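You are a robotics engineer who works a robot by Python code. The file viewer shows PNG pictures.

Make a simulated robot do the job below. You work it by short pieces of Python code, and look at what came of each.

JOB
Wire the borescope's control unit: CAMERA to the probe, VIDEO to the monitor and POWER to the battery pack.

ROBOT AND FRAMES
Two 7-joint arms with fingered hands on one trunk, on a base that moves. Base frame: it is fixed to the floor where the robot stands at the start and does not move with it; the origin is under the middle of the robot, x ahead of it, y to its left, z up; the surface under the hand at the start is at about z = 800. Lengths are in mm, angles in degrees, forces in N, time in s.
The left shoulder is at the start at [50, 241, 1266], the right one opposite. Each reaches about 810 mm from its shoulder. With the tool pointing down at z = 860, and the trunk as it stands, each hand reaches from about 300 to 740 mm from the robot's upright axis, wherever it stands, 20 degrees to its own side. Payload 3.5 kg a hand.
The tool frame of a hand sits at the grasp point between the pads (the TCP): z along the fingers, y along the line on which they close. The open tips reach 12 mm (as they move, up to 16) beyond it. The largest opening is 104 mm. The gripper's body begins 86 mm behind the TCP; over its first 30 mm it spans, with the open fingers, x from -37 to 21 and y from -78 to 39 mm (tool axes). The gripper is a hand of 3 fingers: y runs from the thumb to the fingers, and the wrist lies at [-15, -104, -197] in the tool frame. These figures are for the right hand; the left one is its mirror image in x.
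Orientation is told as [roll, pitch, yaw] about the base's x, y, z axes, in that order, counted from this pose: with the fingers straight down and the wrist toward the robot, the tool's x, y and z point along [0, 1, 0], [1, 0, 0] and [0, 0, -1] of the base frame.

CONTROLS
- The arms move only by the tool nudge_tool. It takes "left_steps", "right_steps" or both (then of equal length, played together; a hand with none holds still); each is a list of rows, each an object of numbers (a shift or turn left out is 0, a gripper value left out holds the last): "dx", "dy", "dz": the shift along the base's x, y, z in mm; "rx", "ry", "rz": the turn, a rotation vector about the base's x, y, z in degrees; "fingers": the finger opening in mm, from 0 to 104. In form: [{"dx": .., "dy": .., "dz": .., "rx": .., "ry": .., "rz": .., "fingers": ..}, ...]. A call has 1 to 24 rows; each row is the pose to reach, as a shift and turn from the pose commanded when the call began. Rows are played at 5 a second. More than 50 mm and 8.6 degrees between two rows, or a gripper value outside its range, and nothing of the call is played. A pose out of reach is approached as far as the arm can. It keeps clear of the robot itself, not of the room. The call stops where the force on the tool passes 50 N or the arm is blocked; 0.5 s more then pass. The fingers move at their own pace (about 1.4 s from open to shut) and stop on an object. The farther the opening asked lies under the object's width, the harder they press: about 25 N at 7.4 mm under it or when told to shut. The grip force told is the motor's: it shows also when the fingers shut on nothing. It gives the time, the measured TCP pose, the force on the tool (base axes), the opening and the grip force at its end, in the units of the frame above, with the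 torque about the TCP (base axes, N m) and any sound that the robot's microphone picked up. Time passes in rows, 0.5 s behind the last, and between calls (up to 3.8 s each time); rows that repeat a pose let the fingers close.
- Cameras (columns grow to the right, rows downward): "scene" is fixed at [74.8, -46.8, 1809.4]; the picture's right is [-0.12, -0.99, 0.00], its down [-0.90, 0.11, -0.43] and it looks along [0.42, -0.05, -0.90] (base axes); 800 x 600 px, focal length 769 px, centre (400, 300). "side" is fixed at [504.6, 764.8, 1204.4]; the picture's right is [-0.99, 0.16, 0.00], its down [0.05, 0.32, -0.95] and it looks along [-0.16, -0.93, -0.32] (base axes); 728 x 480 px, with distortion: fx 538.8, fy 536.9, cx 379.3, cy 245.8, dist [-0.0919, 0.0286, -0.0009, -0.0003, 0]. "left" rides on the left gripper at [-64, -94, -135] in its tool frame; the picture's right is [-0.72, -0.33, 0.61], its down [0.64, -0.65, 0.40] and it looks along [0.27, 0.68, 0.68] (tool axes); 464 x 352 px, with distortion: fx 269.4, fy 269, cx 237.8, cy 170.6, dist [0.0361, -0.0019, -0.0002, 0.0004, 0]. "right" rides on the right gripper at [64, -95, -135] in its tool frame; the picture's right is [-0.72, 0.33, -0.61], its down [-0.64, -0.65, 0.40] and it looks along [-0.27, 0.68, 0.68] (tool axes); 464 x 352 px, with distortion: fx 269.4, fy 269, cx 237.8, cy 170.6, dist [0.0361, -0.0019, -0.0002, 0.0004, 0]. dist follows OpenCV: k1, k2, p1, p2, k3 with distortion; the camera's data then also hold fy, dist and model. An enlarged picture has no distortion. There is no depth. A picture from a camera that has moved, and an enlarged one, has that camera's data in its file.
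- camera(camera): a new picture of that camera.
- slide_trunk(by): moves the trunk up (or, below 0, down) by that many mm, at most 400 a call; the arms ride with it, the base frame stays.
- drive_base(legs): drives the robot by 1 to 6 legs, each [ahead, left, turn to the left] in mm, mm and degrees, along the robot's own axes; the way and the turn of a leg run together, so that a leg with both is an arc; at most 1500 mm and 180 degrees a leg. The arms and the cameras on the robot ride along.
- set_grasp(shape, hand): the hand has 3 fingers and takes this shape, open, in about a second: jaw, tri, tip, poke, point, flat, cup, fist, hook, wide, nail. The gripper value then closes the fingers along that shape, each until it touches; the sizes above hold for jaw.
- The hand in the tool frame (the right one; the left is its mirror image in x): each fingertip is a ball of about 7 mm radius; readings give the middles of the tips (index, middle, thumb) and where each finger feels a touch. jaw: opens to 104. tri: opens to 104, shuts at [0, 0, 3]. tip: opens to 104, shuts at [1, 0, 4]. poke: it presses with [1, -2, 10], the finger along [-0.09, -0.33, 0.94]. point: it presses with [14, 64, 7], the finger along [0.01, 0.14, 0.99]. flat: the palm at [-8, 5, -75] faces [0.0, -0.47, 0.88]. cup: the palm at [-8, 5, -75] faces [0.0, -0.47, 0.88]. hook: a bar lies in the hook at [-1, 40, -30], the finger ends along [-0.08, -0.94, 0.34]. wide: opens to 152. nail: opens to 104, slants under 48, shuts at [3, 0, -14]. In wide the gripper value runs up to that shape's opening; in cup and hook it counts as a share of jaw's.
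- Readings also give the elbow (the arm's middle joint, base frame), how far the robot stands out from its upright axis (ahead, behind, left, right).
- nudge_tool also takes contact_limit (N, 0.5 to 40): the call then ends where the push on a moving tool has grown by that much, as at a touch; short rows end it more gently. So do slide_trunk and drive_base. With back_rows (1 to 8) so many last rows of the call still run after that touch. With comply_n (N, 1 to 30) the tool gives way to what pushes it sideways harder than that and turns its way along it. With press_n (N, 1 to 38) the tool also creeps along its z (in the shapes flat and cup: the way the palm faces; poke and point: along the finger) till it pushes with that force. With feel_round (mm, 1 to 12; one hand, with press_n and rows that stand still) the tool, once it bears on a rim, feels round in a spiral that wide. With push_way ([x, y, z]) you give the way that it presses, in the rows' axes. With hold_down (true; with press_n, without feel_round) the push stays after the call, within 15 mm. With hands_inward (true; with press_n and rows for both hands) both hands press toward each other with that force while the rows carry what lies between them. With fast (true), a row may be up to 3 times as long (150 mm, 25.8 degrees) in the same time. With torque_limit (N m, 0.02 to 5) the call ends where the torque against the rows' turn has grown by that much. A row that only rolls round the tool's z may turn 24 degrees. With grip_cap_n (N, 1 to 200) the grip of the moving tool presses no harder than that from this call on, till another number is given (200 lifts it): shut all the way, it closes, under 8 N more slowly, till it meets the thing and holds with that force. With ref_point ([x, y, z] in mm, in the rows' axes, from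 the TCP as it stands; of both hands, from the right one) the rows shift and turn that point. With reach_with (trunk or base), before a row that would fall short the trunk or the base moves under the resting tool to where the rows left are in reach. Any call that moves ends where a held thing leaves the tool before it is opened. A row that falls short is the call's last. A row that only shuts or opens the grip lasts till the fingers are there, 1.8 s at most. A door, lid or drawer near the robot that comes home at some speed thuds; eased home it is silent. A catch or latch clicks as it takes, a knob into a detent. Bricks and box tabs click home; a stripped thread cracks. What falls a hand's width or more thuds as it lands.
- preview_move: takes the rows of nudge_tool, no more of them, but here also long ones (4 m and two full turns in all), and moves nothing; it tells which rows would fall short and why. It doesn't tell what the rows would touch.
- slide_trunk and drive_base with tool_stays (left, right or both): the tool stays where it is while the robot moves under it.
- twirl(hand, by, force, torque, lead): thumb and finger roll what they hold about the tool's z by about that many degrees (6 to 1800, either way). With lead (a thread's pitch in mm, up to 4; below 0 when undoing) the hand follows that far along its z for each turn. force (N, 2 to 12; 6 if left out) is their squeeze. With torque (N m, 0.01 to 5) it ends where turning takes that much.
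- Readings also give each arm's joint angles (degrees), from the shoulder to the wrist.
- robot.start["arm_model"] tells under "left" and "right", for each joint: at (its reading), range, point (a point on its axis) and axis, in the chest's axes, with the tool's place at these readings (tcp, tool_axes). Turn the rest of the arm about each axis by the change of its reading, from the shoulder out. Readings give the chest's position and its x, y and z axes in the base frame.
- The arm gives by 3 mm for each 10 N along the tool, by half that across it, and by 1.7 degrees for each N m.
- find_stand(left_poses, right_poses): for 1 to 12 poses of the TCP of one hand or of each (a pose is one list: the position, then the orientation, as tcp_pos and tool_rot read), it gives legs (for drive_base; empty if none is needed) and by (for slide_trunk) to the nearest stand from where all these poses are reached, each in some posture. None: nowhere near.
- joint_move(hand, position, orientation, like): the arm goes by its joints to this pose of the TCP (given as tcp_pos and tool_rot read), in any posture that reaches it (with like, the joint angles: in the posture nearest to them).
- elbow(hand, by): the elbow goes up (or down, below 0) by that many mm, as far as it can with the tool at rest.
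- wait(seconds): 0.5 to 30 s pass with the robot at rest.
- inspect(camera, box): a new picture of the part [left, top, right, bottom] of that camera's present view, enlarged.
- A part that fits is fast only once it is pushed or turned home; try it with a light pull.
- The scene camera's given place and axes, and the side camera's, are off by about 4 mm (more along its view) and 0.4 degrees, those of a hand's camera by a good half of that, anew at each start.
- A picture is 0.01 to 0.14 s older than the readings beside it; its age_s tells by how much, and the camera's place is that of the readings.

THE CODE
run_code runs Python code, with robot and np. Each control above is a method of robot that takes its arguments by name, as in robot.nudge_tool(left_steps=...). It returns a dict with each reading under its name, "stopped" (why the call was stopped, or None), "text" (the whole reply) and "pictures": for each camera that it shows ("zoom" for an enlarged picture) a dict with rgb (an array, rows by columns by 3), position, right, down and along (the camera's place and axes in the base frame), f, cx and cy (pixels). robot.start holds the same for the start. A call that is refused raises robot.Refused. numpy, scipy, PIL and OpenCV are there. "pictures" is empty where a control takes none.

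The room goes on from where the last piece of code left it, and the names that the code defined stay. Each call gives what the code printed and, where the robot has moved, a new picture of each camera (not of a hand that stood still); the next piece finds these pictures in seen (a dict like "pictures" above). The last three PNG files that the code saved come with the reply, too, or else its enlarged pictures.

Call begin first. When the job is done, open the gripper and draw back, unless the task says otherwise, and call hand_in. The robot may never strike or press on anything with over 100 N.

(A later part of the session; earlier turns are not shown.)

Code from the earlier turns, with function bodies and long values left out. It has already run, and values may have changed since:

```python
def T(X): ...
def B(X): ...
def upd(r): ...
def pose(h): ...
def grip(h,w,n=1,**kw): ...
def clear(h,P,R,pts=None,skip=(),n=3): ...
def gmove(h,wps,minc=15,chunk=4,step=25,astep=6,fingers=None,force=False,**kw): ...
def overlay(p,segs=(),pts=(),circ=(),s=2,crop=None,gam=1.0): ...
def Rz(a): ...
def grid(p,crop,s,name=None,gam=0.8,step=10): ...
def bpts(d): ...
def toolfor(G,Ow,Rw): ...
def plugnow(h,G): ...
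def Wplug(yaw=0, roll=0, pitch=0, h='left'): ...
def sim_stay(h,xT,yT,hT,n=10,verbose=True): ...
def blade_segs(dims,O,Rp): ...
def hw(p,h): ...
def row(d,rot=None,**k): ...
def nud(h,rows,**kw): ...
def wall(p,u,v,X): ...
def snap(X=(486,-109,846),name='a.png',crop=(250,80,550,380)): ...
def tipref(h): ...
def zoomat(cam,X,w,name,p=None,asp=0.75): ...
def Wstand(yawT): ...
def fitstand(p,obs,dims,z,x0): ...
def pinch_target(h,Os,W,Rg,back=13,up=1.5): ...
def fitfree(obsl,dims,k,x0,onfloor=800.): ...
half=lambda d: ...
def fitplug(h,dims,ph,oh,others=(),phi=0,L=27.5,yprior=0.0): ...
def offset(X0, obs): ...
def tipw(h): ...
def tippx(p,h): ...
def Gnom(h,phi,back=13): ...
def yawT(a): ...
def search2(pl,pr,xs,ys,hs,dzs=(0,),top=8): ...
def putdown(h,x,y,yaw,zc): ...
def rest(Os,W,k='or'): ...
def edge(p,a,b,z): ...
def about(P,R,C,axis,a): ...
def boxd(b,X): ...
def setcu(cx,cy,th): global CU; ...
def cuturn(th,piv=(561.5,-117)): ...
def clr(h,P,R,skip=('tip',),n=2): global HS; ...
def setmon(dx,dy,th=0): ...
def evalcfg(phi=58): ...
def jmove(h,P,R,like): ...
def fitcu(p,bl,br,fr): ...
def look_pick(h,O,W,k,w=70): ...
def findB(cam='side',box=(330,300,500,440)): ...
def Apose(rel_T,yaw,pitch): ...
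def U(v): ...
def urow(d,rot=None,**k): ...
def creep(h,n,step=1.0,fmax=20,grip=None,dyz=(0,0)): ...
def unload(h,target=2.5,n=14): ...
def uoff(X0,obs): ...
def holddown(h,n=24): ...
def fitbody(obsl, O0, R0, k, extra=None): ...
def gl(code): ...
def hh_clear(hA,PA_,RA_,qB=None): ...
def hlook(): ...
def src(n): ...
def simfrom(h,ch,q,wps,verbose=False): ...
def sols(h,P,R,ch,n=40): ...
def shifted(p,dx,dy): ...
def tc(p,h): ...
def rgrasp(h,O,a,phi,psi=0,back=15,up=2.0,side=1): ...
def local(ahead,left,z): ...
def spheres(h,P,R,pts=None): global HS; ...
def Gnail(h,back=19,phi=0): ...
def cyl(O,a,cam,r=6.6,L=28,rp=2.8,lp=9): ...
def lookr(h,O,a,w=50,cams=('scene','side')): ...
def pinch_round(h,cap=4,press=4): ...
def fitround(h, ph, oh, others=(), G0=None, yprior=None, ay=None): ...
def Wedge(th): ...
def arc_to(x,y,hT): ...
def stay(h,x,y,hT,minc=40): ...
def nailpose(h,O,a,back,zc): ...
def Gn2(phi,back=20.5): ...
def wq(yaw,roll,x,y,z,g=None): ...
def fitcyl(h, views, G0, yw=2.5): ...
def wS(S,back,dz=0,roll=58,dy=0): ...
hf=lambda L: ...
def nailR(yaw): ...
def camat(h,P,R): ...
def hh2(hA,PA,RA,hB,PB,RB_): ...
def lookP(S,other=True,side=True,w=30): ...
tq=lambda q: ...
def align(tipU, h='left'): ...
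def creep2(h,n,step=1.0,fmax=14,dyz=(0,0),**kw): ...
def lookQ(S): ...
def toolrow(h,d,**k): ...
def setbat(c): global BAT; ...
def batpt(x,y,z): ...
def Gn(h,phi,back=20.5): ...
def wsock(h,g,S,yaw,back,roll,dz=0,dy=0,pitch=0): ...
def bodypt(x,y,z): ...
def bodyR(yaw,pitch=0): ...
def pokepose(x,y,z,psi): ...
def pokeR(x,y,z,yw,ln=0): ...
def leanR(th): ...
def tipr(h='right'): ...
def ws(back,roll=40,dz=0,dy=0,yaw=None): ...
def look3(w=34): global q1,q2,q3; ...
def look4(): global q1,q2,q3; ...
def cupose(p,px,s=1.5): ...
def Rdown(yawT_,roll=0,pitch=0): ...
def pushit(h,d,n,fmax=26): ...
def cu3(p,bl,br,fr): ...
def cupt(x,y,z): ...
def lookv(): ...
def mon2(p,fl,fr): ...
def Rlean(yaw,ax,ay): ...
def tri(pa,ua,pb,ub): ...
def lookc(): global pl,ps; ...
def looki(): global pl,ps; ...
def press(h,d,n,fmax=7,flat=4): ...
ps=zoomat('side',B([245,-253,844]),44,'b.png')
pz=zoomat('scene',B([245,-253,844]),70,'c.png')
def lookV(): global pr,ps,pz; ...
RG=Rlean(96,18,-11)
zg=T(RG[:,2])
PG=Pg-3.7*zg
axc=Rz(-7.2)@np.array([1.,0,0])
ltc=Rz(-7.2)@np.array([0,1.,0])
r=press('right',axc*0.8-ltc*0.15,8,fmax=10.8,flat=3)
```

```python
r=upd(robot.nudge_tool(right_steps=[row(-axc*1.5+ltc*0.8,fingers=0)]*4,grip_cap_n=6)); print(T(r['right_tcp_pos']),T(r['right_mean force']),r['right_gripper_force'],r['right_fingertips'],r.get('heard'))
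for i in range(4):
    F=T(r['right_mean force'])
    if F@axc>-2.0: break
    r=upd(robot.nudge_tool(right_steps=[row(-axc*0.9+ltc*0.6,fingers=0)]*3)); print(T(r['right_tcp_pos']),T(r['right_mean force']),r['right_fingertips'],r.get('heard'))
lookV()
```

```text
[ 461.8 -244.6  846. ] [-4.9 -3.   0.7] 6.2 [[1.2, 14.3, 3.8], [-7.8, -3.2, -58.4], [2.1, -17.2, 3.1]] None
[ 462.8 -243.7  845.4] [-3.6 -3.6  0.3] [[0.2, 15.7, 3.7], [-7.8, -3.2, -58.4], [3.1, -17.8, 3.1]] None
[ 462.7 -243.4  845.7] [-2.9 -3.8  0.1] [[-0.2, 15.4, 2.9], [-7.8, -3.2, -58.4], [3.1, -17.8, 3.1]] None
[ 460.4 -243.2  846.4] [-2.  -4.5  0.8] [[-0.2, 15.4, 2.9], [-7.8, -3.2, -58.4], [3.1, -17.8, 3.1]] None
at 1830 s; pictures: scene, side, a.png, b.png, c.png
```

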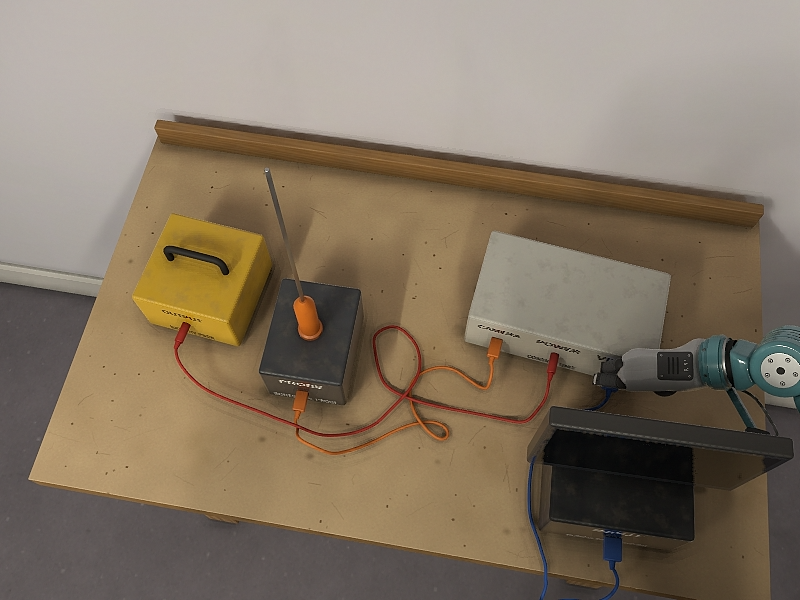

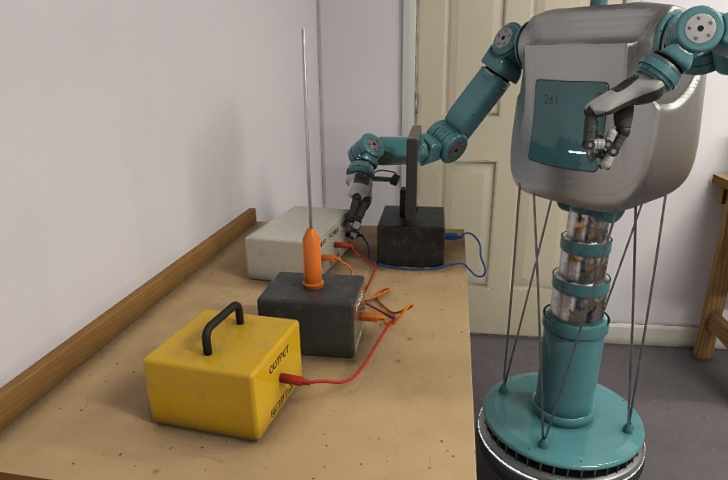

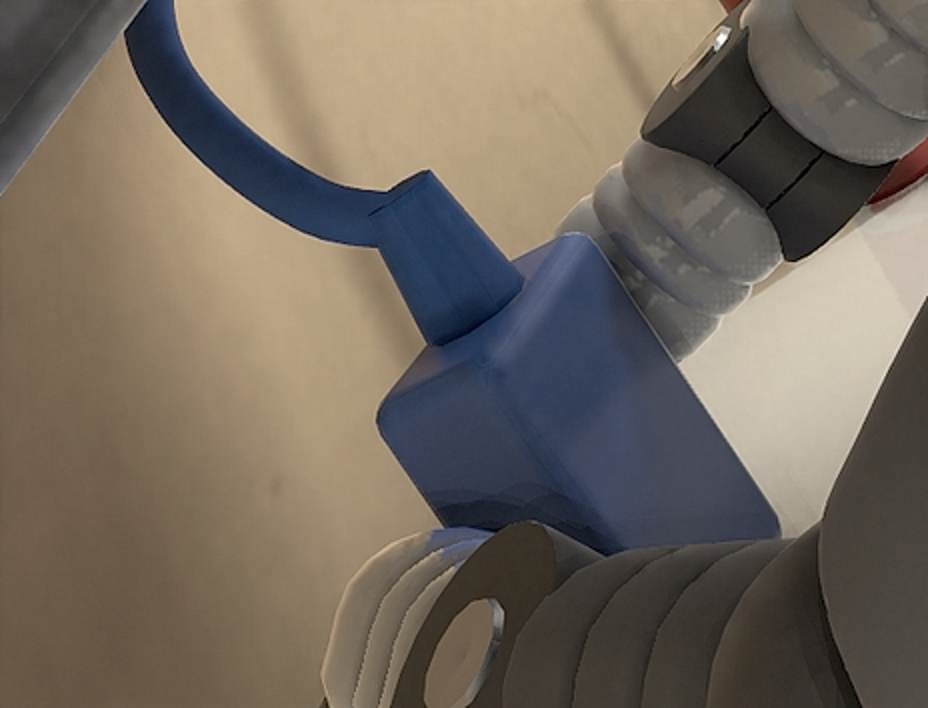

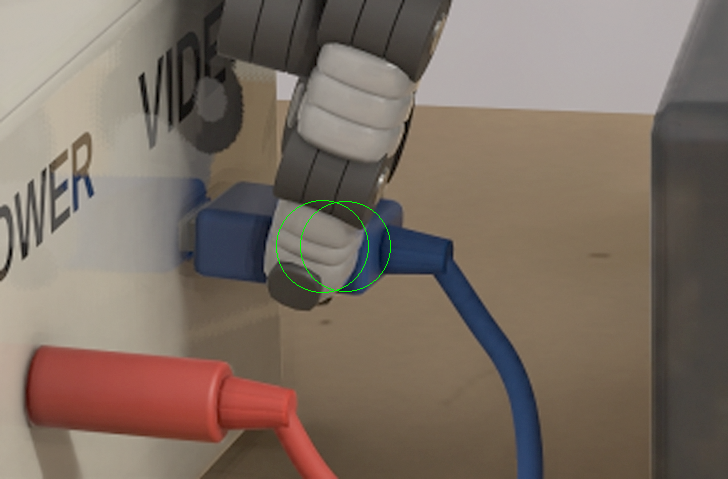

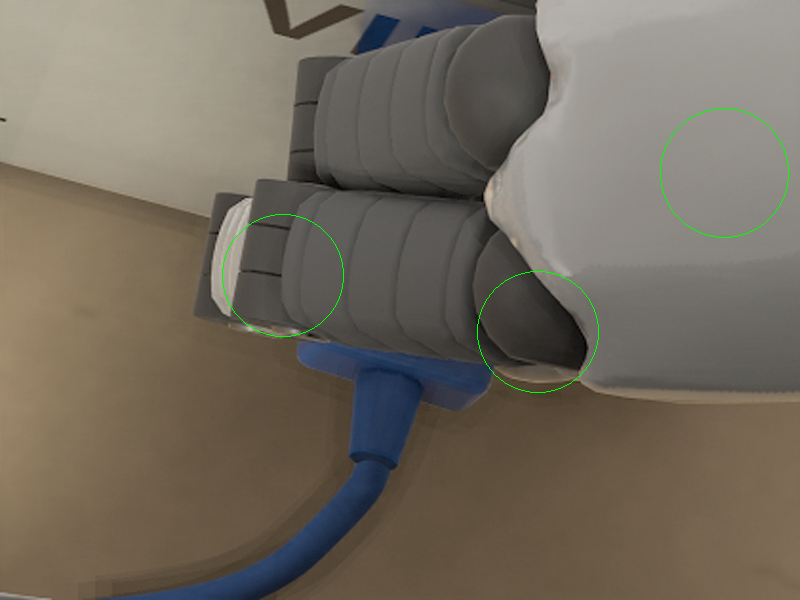

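```python
r=upd(robot.nudge_tool(right_steps=[row(-ltc*0.8,fingers=0)]*3,grip_cap_n=2.5)); print(T(r['right_tcp_pos']),T(r['right_mean force']),r['right_gripper_force'],r.get('heard'))
r=grip('right',34,3); print(T(r['right_tcp_pos']),T(r['right_mean force']),r.get('right_touch'),r.get('heard'))
P_,R_=pose('right'); Pn=T(P_)
RV=Rlean(99,22,0)
r=gmove('right',[(B(Pn-14*zg),R_),(B(Pn-26*zg+[0,0,4]),R_),(B([444,-285,885]),RV)],contact_limit=2,step=8,astep=3,minc=11)
lookV()
```

```text
[ 460.  -242.8  846.7] [-2.1 -3.4  0.1] 2.7 None
[ 460.7 -242.2  845.4] [-0.3 -0.6 -0.3] None None
sim (('cam/screen', 16), ('tip/blv', -3), np.float64(0.4), array([ 24,  29, -11,  85,  78, -63, -62]))
t=1840 stopped=None
 right T=[ 443.5 -285.4  887.6] rpy=[ -3.8 -22.1  83.4] F(T)=[ 0.7  0.3 -0.3] M=[np.float64(0.02), np.float64(0.0), np.float64(-0.01)] w=34.2 g=0.1 q=[ 24  29 -10  85  79 -63 -63]
 clear [('tip/cu', 21), ('fing/cu', 25), ('fing/mon', 27)] elbow [ 273.3 -644.2 1009.8]
at 1841 s; pictures: scene, right, side, a.png, b.png, c.png
```

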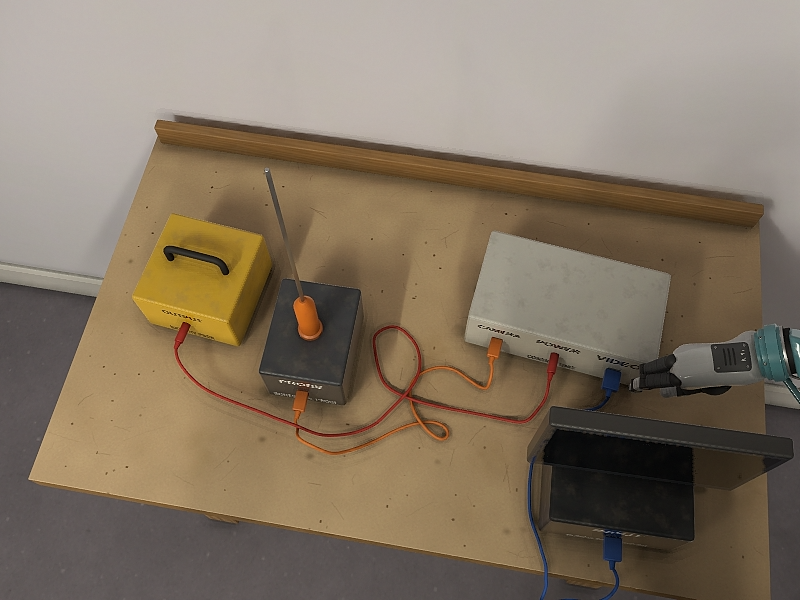

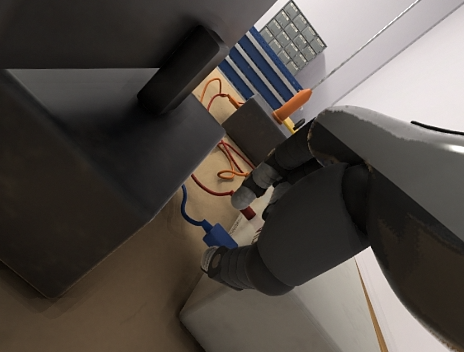

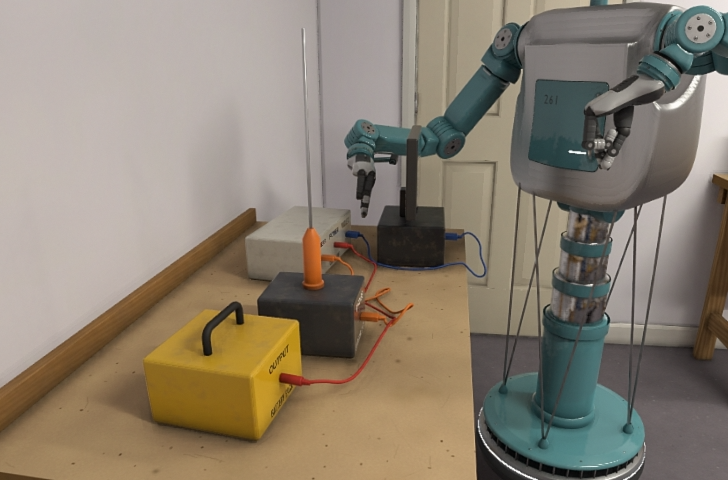

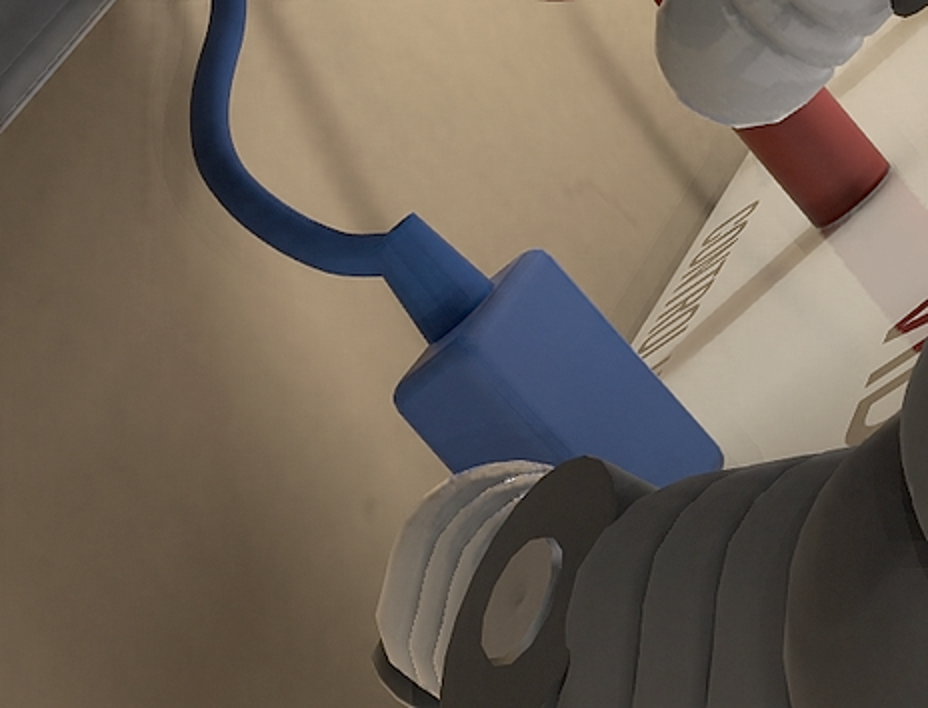

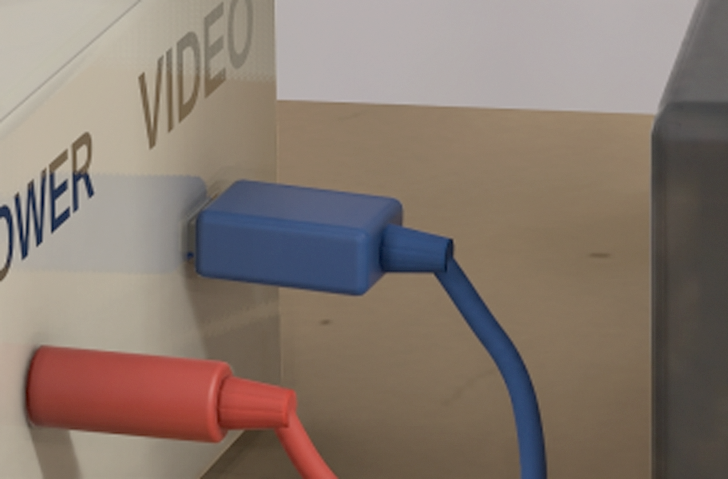

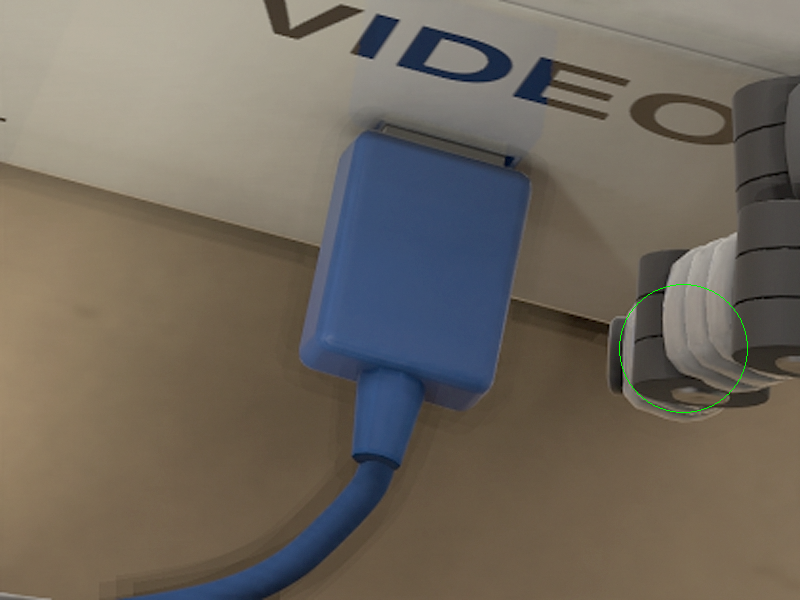

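```python
t1=tri(pz,(494,391),ps,(403,201)); t0=tri(pz,(319,337),ps,(366,230)); print(t1,t0)
E=t1[0]-np.array([0,0,5.2])
r=grip('right',24,2,grip_cap_n=25); tipT=np.array(r['right_fingertips'][2]); print(r['right_fingertips'])
Pb=E-axc*13-ltc*2.5; Pc=Pb-T(RV@tipT); print(E,Pb,Pc,clear('right',B(Pc),RV,None,n=7),clear('right',B(Pc+axc*12),RV,None,n=7))
r=gmove('right',[(B(Pc+[0,-6,22]),RV),(B(Pc),RV)],contact_limit=1.8,step=8,minc=12)
lookV()
```

```text
(array([ 449.7, -252.4,  847.6]), 1.5) (array([ 452.2, -231.9,  849.3]), 1.3)
[[-0.1, 19.0, 4.1], [-8.9, -3.6, -46.9], [-0.1, -19.8, 2.7]]
[ 449.7 -252.4  842.4] [ 436.5 -253.2  842.4] [ 433.3 -236.1  852.3] [('tip/blv', -3), ('fing/blv', 7), ('fing/mon', 10), ('cam/screen', 17), ('tip/mon', 20), ('fing/cu', 24), ('tip/cu', 31)] [('tip/blv', -11), ('fing/blv', 7), ('fing/cu', 12), ('tip/cu', 21), ('fing/mon', 22), ('cam/screen', 29), ('hand/cu', 29)]
sim (('cam/screen', 17), ('tip/blv', -3), np.float64(0.0), array([ 28,  22, -15,  76,  75, -58, -66]))
t=1850 stopped=None
 right T=[ 434.4 -235.6  851.3] rpy=[ -3.7 -21.7  83.4] F(T)=[-0.2 -0.9 -0.1] M=[np.float64(-0.04), np.float64(-0.02), np.float64(0.0)] w=26.1 g=0.0 q=[ 29  22 -15  75  75 -58 -66]
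 clear [('tip/blv', -4), ('fing/blv', 6), ('fing/mon', 11)] elbow [ 265.  -602.2 1004.9]
at 1851 s; pictures: scene, right, side, a.png, b.png, c.png
```

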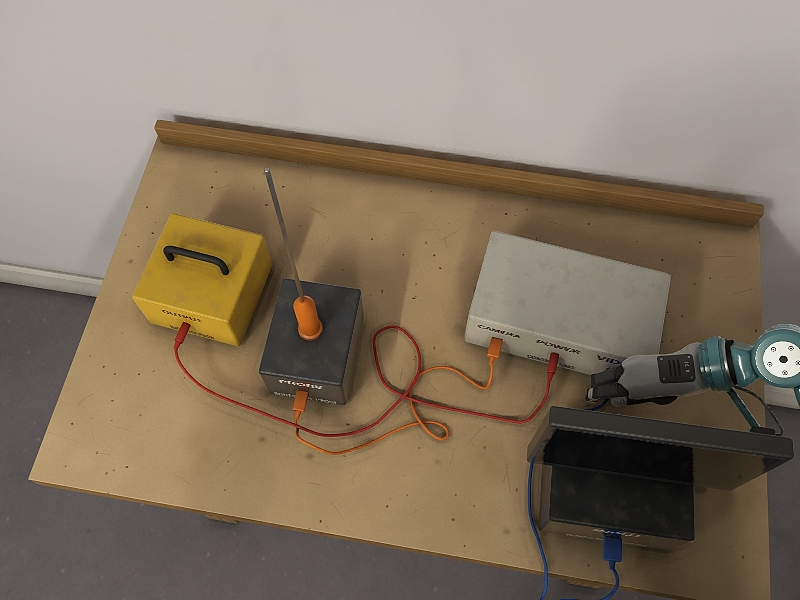

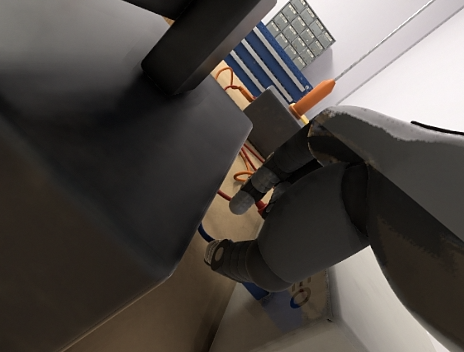

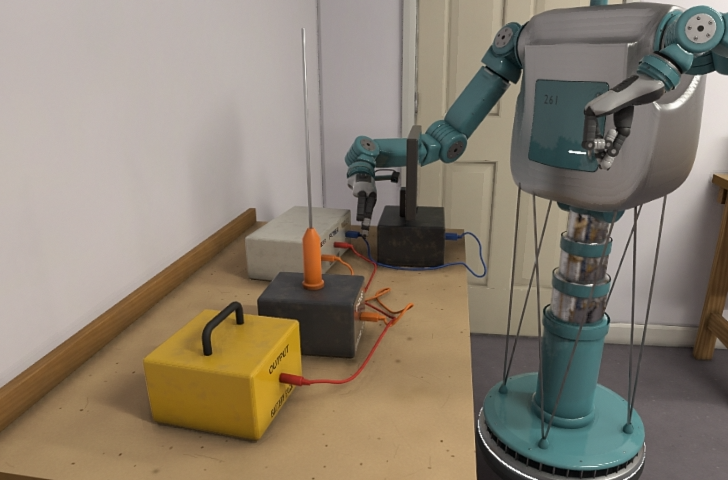

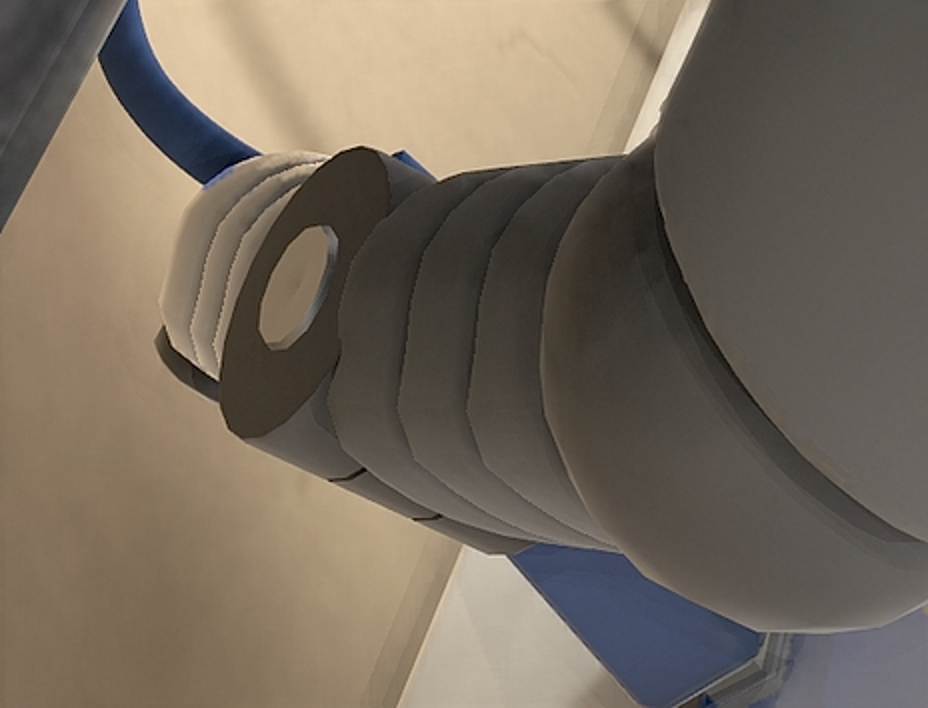

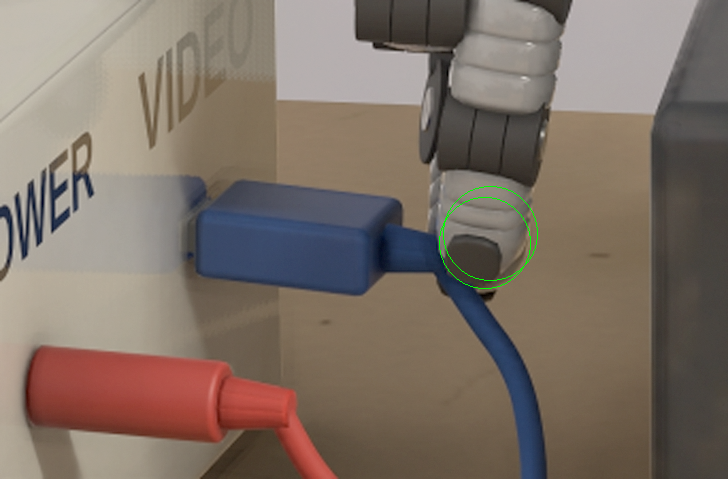

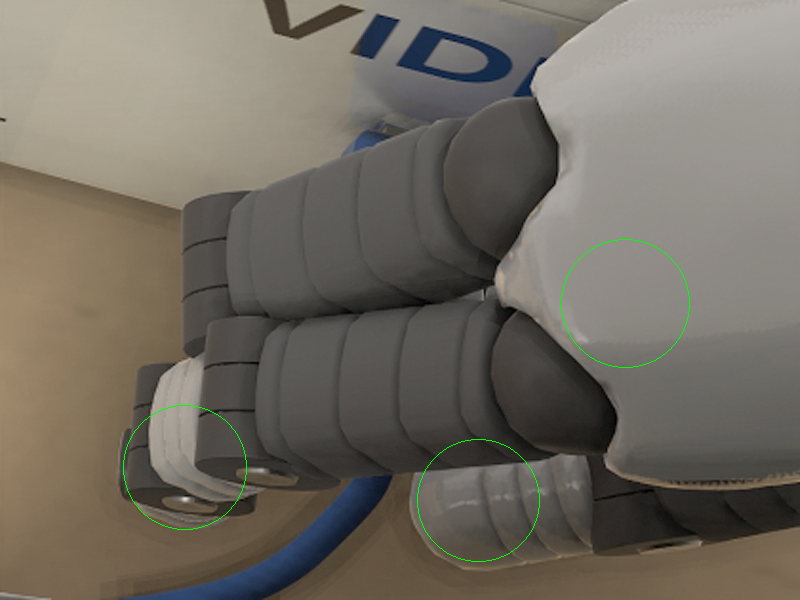

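```python
d=ltc*1.8+axc*2+np.array([0,0,0.5])
r=nud('right',[row(d*0.5),row(d),row(d),row(d),row(d)])
def pressT(d,n,fmax,flat=5):
    d=np.array(d,float)
    for i in range(n):
        r=upd(robot.nudge_tool(right_steps=[row(d)]*3)); F=T(r['right_mean force']); Fu=np.array([F@axc,F@ltc,F[2]])
        print(i,T(r['right_tcp_pos']),'F',Fu,r['right_fingertips'][2],r.get('right_touch'),r.get('heard'))
        if r.get('heard') or -Fu[0]>fmax or np.linalg.norm(Fu[1:])>flat or r['stopped']: break
    return r
r=pressT(axc*1.0,9,5.5,3.5)
lookV()
```

```text
t=1854 stopped=None
 right T=[ 437.5 -234.8  852.6] rpy=[ -3.7 -21.7  83.4] F(T)=[ 0.1  0.6 -0.5] M=[np.float64(-0.01), np.float64(0.01), np.float64(0.02)] w=26.1 g=0.1 q=[ 29  22 -15  74  75 -58 -67]
   right_mean force [ 0.2 -0.1  0.2]
0 [ 438.5 -233.6  853.1] F [-0.2 -0.1  0.3] [-0.1, -19.8, 2.7] [None, None, [-6.9, -20.4, 1.2]] None
1 [ 438.9 -232.9  852.2] F [-0.5 -0.1 -0.1] [0.5, -20.0, 3.0] [None, None, [-6.1, -21.2, 0.9]] None
2 [ 440.5 -234.8  851.4] F [-2.3 -0.1 -0.2] [0.5, -20.0, 3.0] [None, None, [-6.3, -20.9, 0.7]] None
3 [ 440.7 -234.9  851.6] F [-3.  -0.7 -0.1] [1.5, -19.9, 3.5] [None, None, [-5.8, -20.8, 2.1]] None
4 [ 440.5 -234.3  851.9] F [-4.8 -0.6 -0.5] [0.6, -19.4, 3.3] [None, None, [-5.0, -21.1, 0.8]] None
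5 [ 440.7 -234.9  852.1] F [-6.2 -1.4 -0.5] [0.6, -19.4, 3.3] [None, None, [-5.3, -20.7, 0.7]] None
at 1861 s; pictures: scene, right, side, a.png, b.png, c.png
```

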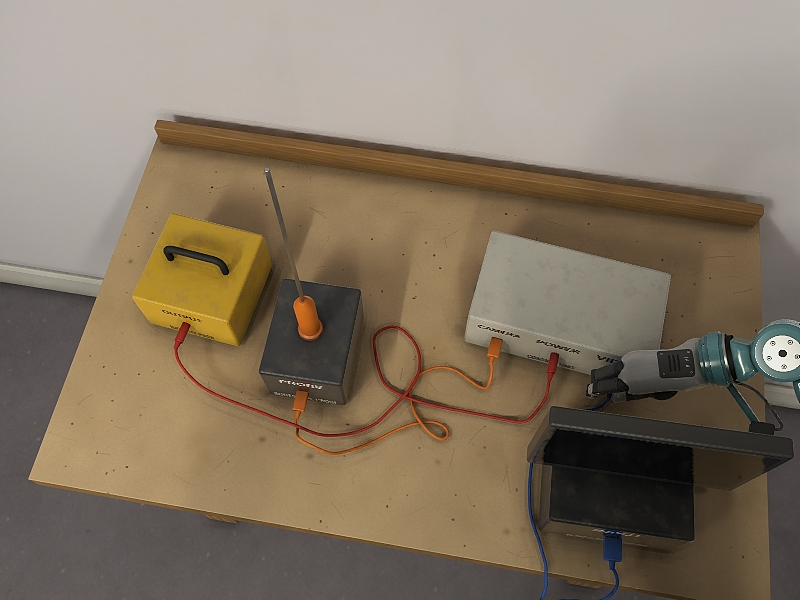

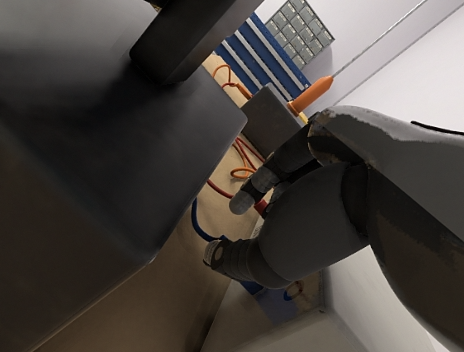

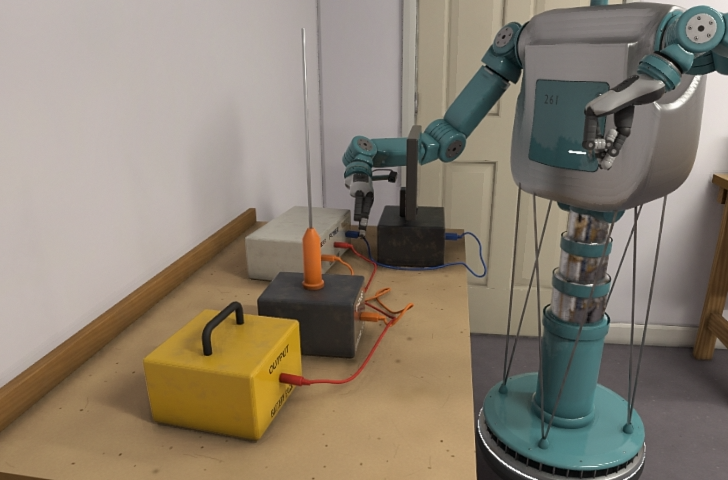

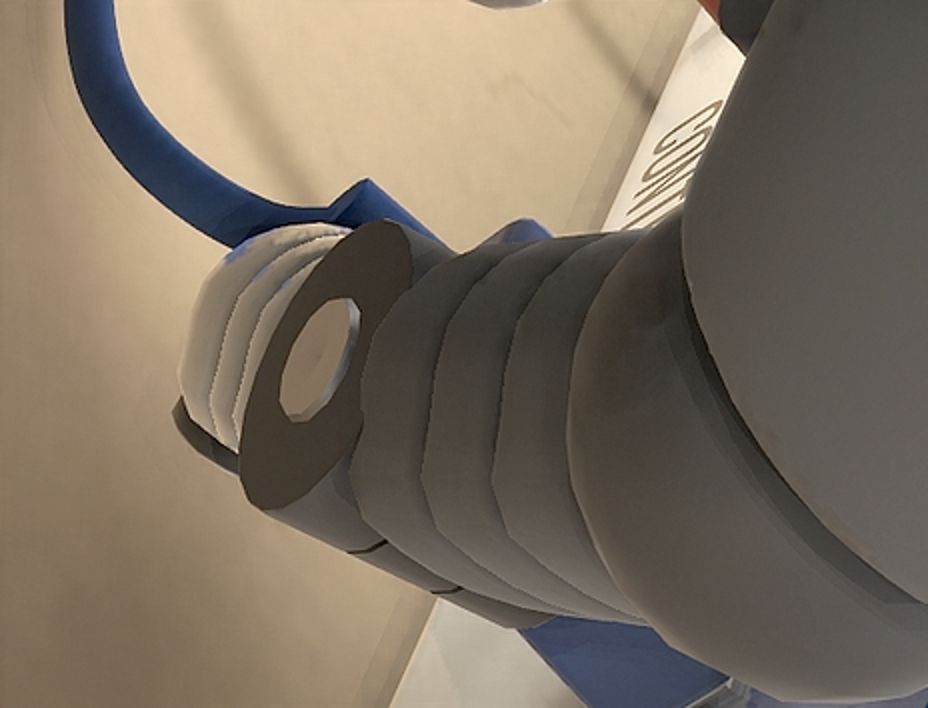

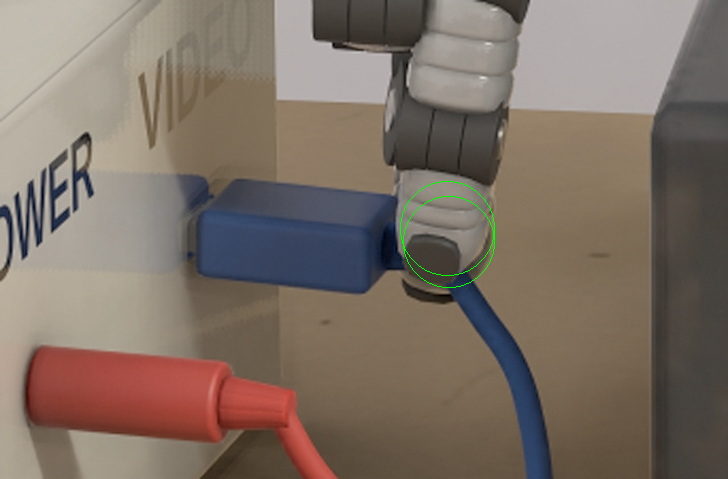

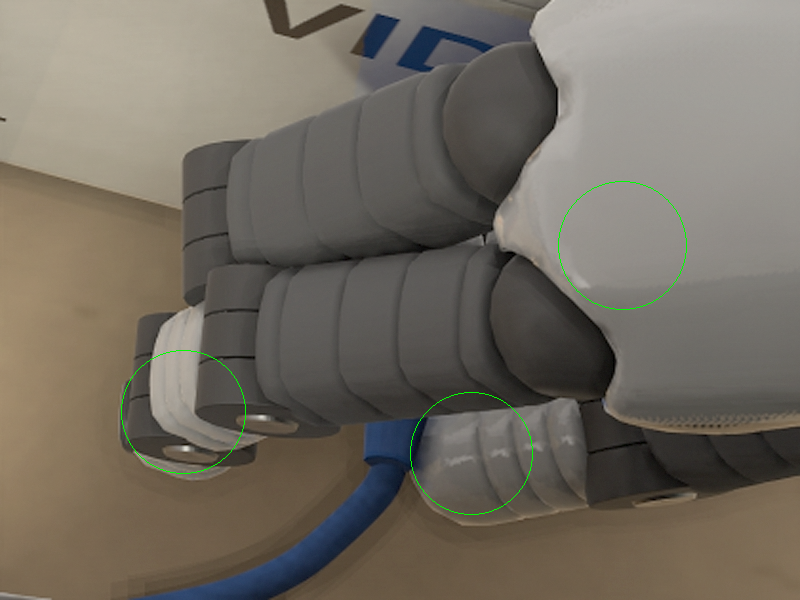

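```python
r=pressT(axc*1.0+ltc*0.4,6,12,5)
lookV()
```

```text
0 [ 440.2 -234.5  851.5] F [-8.  -2.7 -0.3] [-0.1, -19.2, 2.2] [None, None, [-4.9, -21.1, 1.2]] None
1 [ 440.3 -234.3  851.5] F [-8.1 -3.1 -0.2] [-0.1, -19.2, 2.2] [None, None, [-5.2, -21.6, 0.7]] None
2 [ 441.4 -235.   849.8] F [-9.8 -2.9 -0.6] [-0.1, -19.2, 2.2] [None, None, [-5.9, -20.6, 0.5]] None
3 [ 442.3 -233.6  851. ] F [-11.2  -3.9  -0.1] [0.8, -20.6, 2.9] [None, None, [-4.3, -20.8, 0.7]] None
4 [ 442.6 -234.2  851. ] F [-11.2  -4.3   0.1] [1.2, -20.0, 3.3] [None, None, [-4.0, -21.1, 1.5]] None
5 [ 442.7 -233.7  851.2] F [-13.   -5.2   0.4] [1.1, -21.0, 3.1] [None, None, [-4.3, -22.2, 1.6]] None
at 1869 s; pictures: scene, side, a.png, b.png, c.png
```

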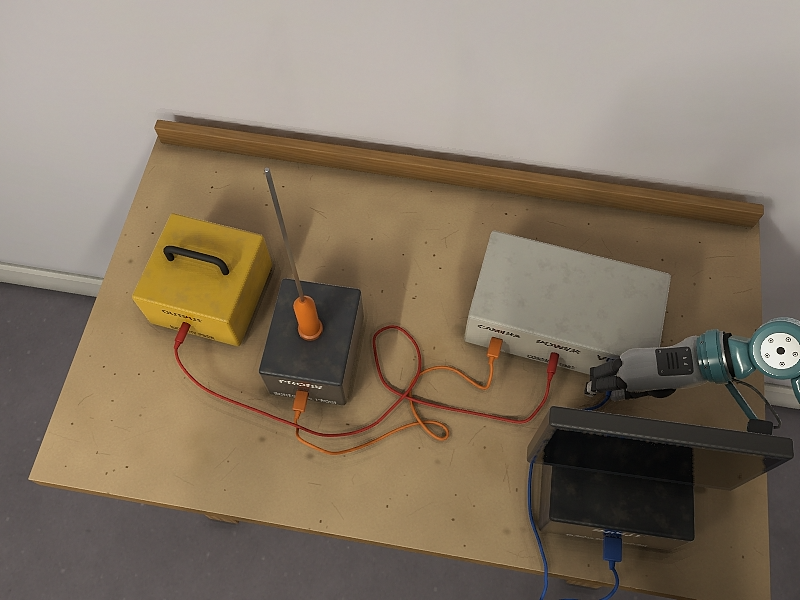

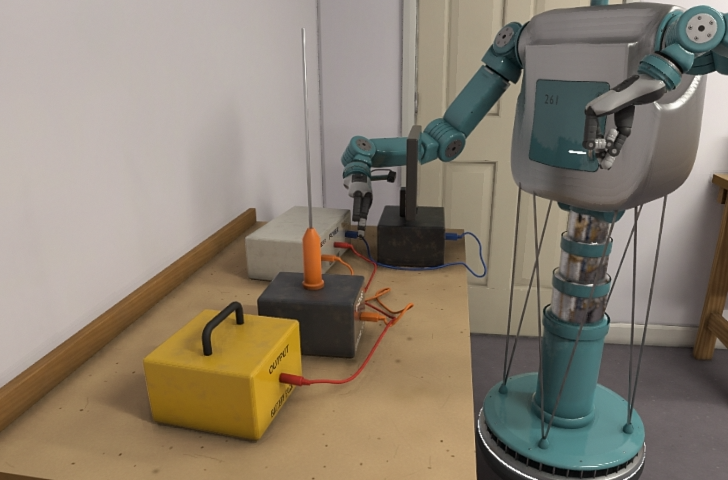

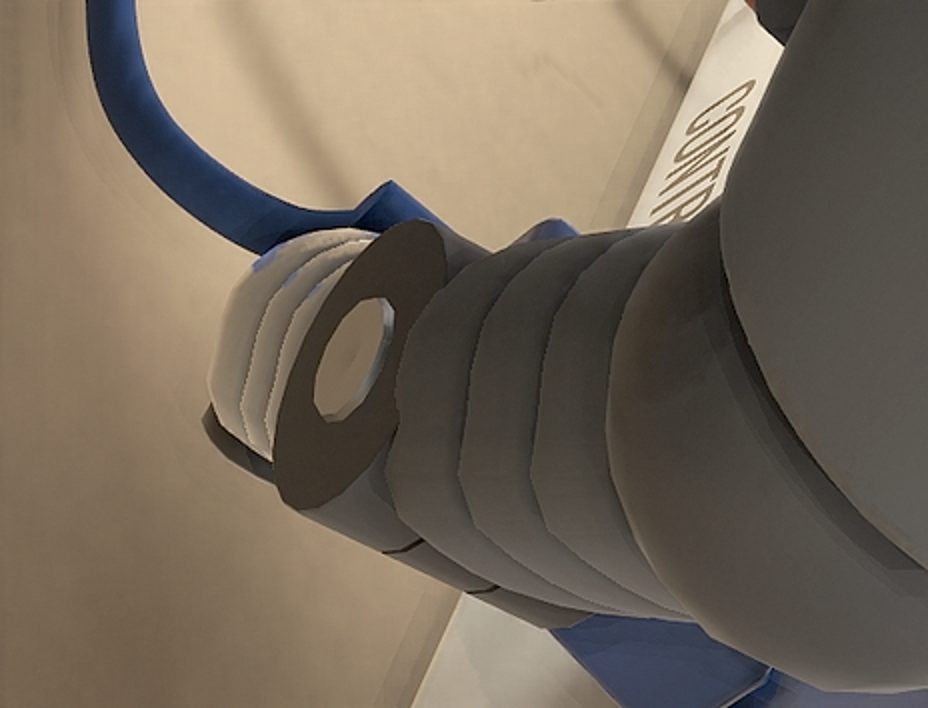

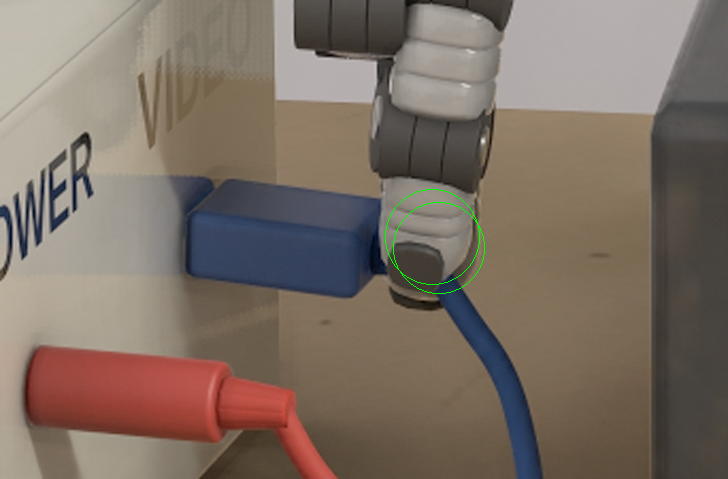

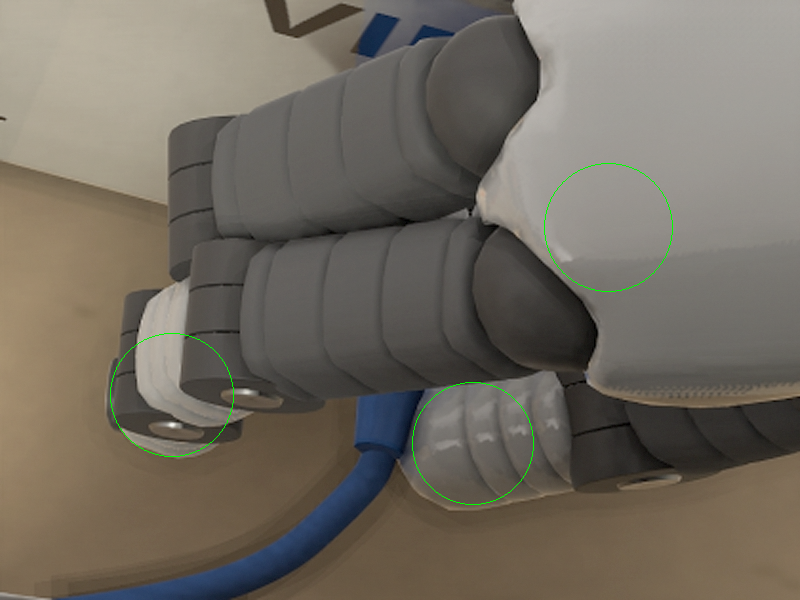

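```python
r=nud('right',[row(-axc*2-ltc*0.8),row(-axc*4-ltc*1.6),row(-axc*6-ltc*2.4),row(-axc*9-ltc*3.5),row(-axc*12-ltc*5),row(-axc*13-ltc*6)])
P_,R_=pose('right'); Pn=T(P_)
r=gmove('right',[(B(Pn+[0,-6,24]),RV),(B([444,-300,890]),RV)],contact_limit=2,step=10,minc=11)
lookV()
```

```text
t=1872 stopped=None
 right T=[ 435.7 -236.9  853.2] rpy=[ -3.6 -21.6  83.1] F(T)=[-0.7 -0.  -0.3] M=[np.float64(-0.01), np.float64(-0.01), np.float64(0.0)] w=24.2 g=0.0 q=[ 28  22 -15  75  75 -58 -66]
sim (('cam/screen', 20), ('tip/blv', 14), np.float64(0.0), array([ 22,  31,  -9,  87,  80, -63, -62]))
t=1877 stopped=None
 right T=[ 445.1 -300.7  889. ] rpy=[ -3.6 -21.6  83.2] F(T)=[0.6 0.5 0.8] M=[np.float64(0.0), np.float64(0.0), np.float64(0.01)] w=24.5 g=0.1 q=[ 22  31  -9  87  80 -63 -62]
 clear [('tip/cu', 24), ('fing/mon', 29), ('fing/cu', 30)] elbow [ 271.  -657.9 1011.6]
at 1879 s; pictures: scene, right, side, a.png, b.png, c.png
```

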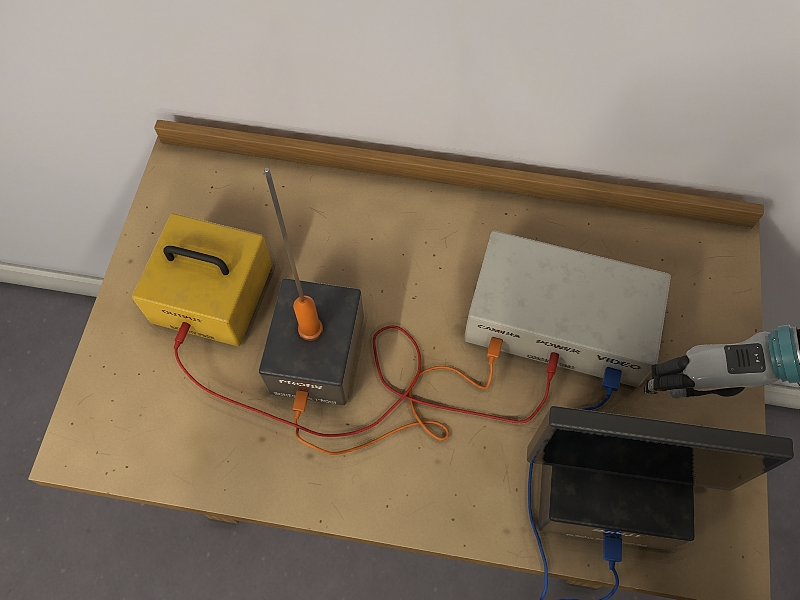

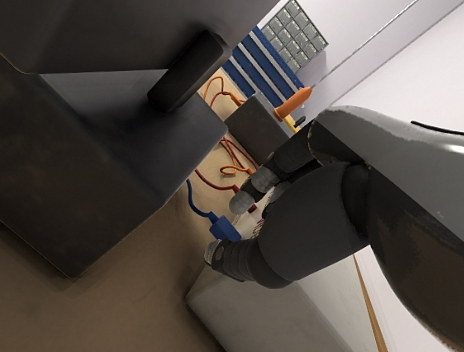

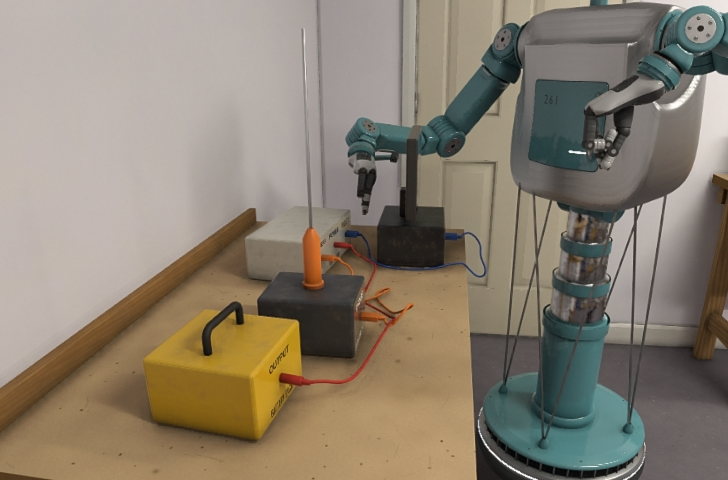

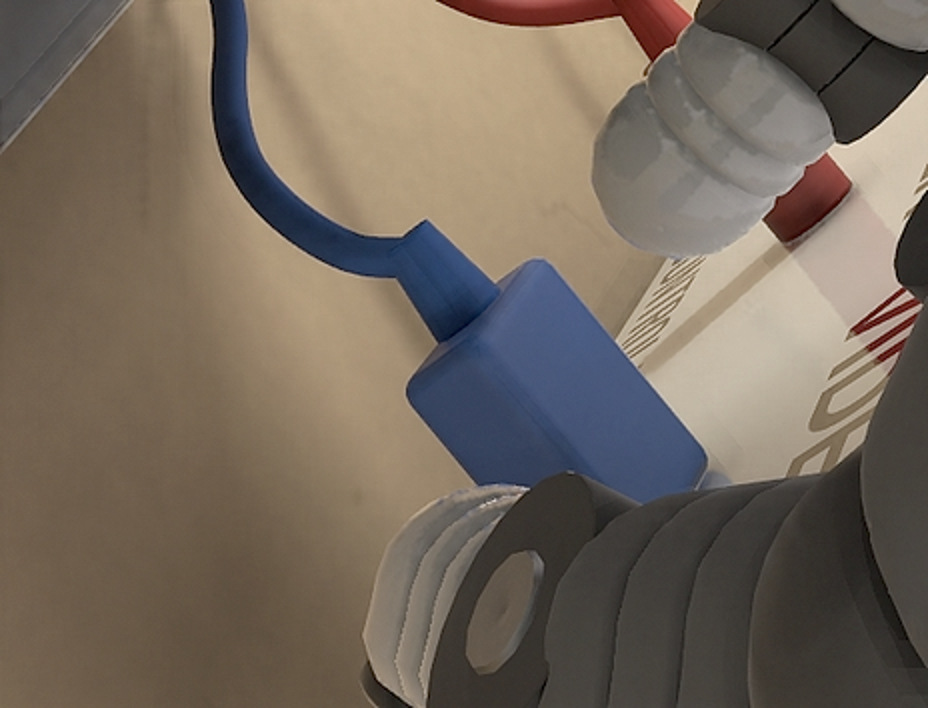

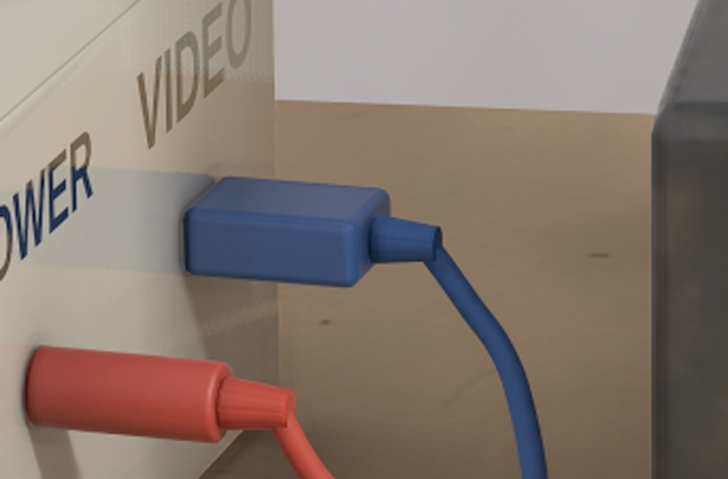

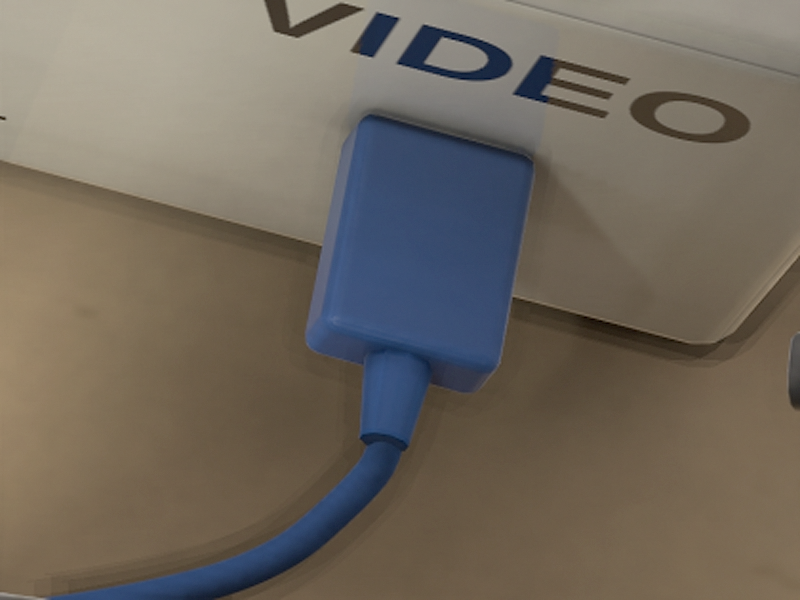

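```python
r=gmove('right',[(B([446,-370,915]),RV),(B([450,-470,965]),RV)],step=20)
pa=zoomat('scene',cupt(-85,79,844),60,'a.png'); overlay(pa,s=1,gam=0.7).save('a.png')
pb=zoomat('scene',B([372,157,844]),60,'b.png'); overlay(pb,s=1,gam=0.6).save('b.png')
pc=zoomat('scene',cupt(-85,0,844),60,'c.png'); overlay(pc,s=1,gam=0.7).save('c.png')
```

```text
sim (('hand/screen', 76), ('tip/mon', 32), np.float64(0.0), array([ -1,  48,  18, 101, 100, -74, -65]))
t=1884 stopped=None
 right T=[ 447.8 -471.1  963.8] rpy=[ -3.6 -21.6  83.2] F(T)=[-0.5  0.5  0.7] M=[np.float64(0.03), np.float64(0.01), np.float64(-0.01)] w=24.5 g=0.1 q=[ -1  48  18 102 100 -74 -65]
 clear [('fing/screen', 108), ('tip/screen', 120), ('hand/screen', 136)] elbow [ 245.  -780.6 1057.2]
at 1886 s; pictures: scene, right, side, a.png, b.png, c.png
```

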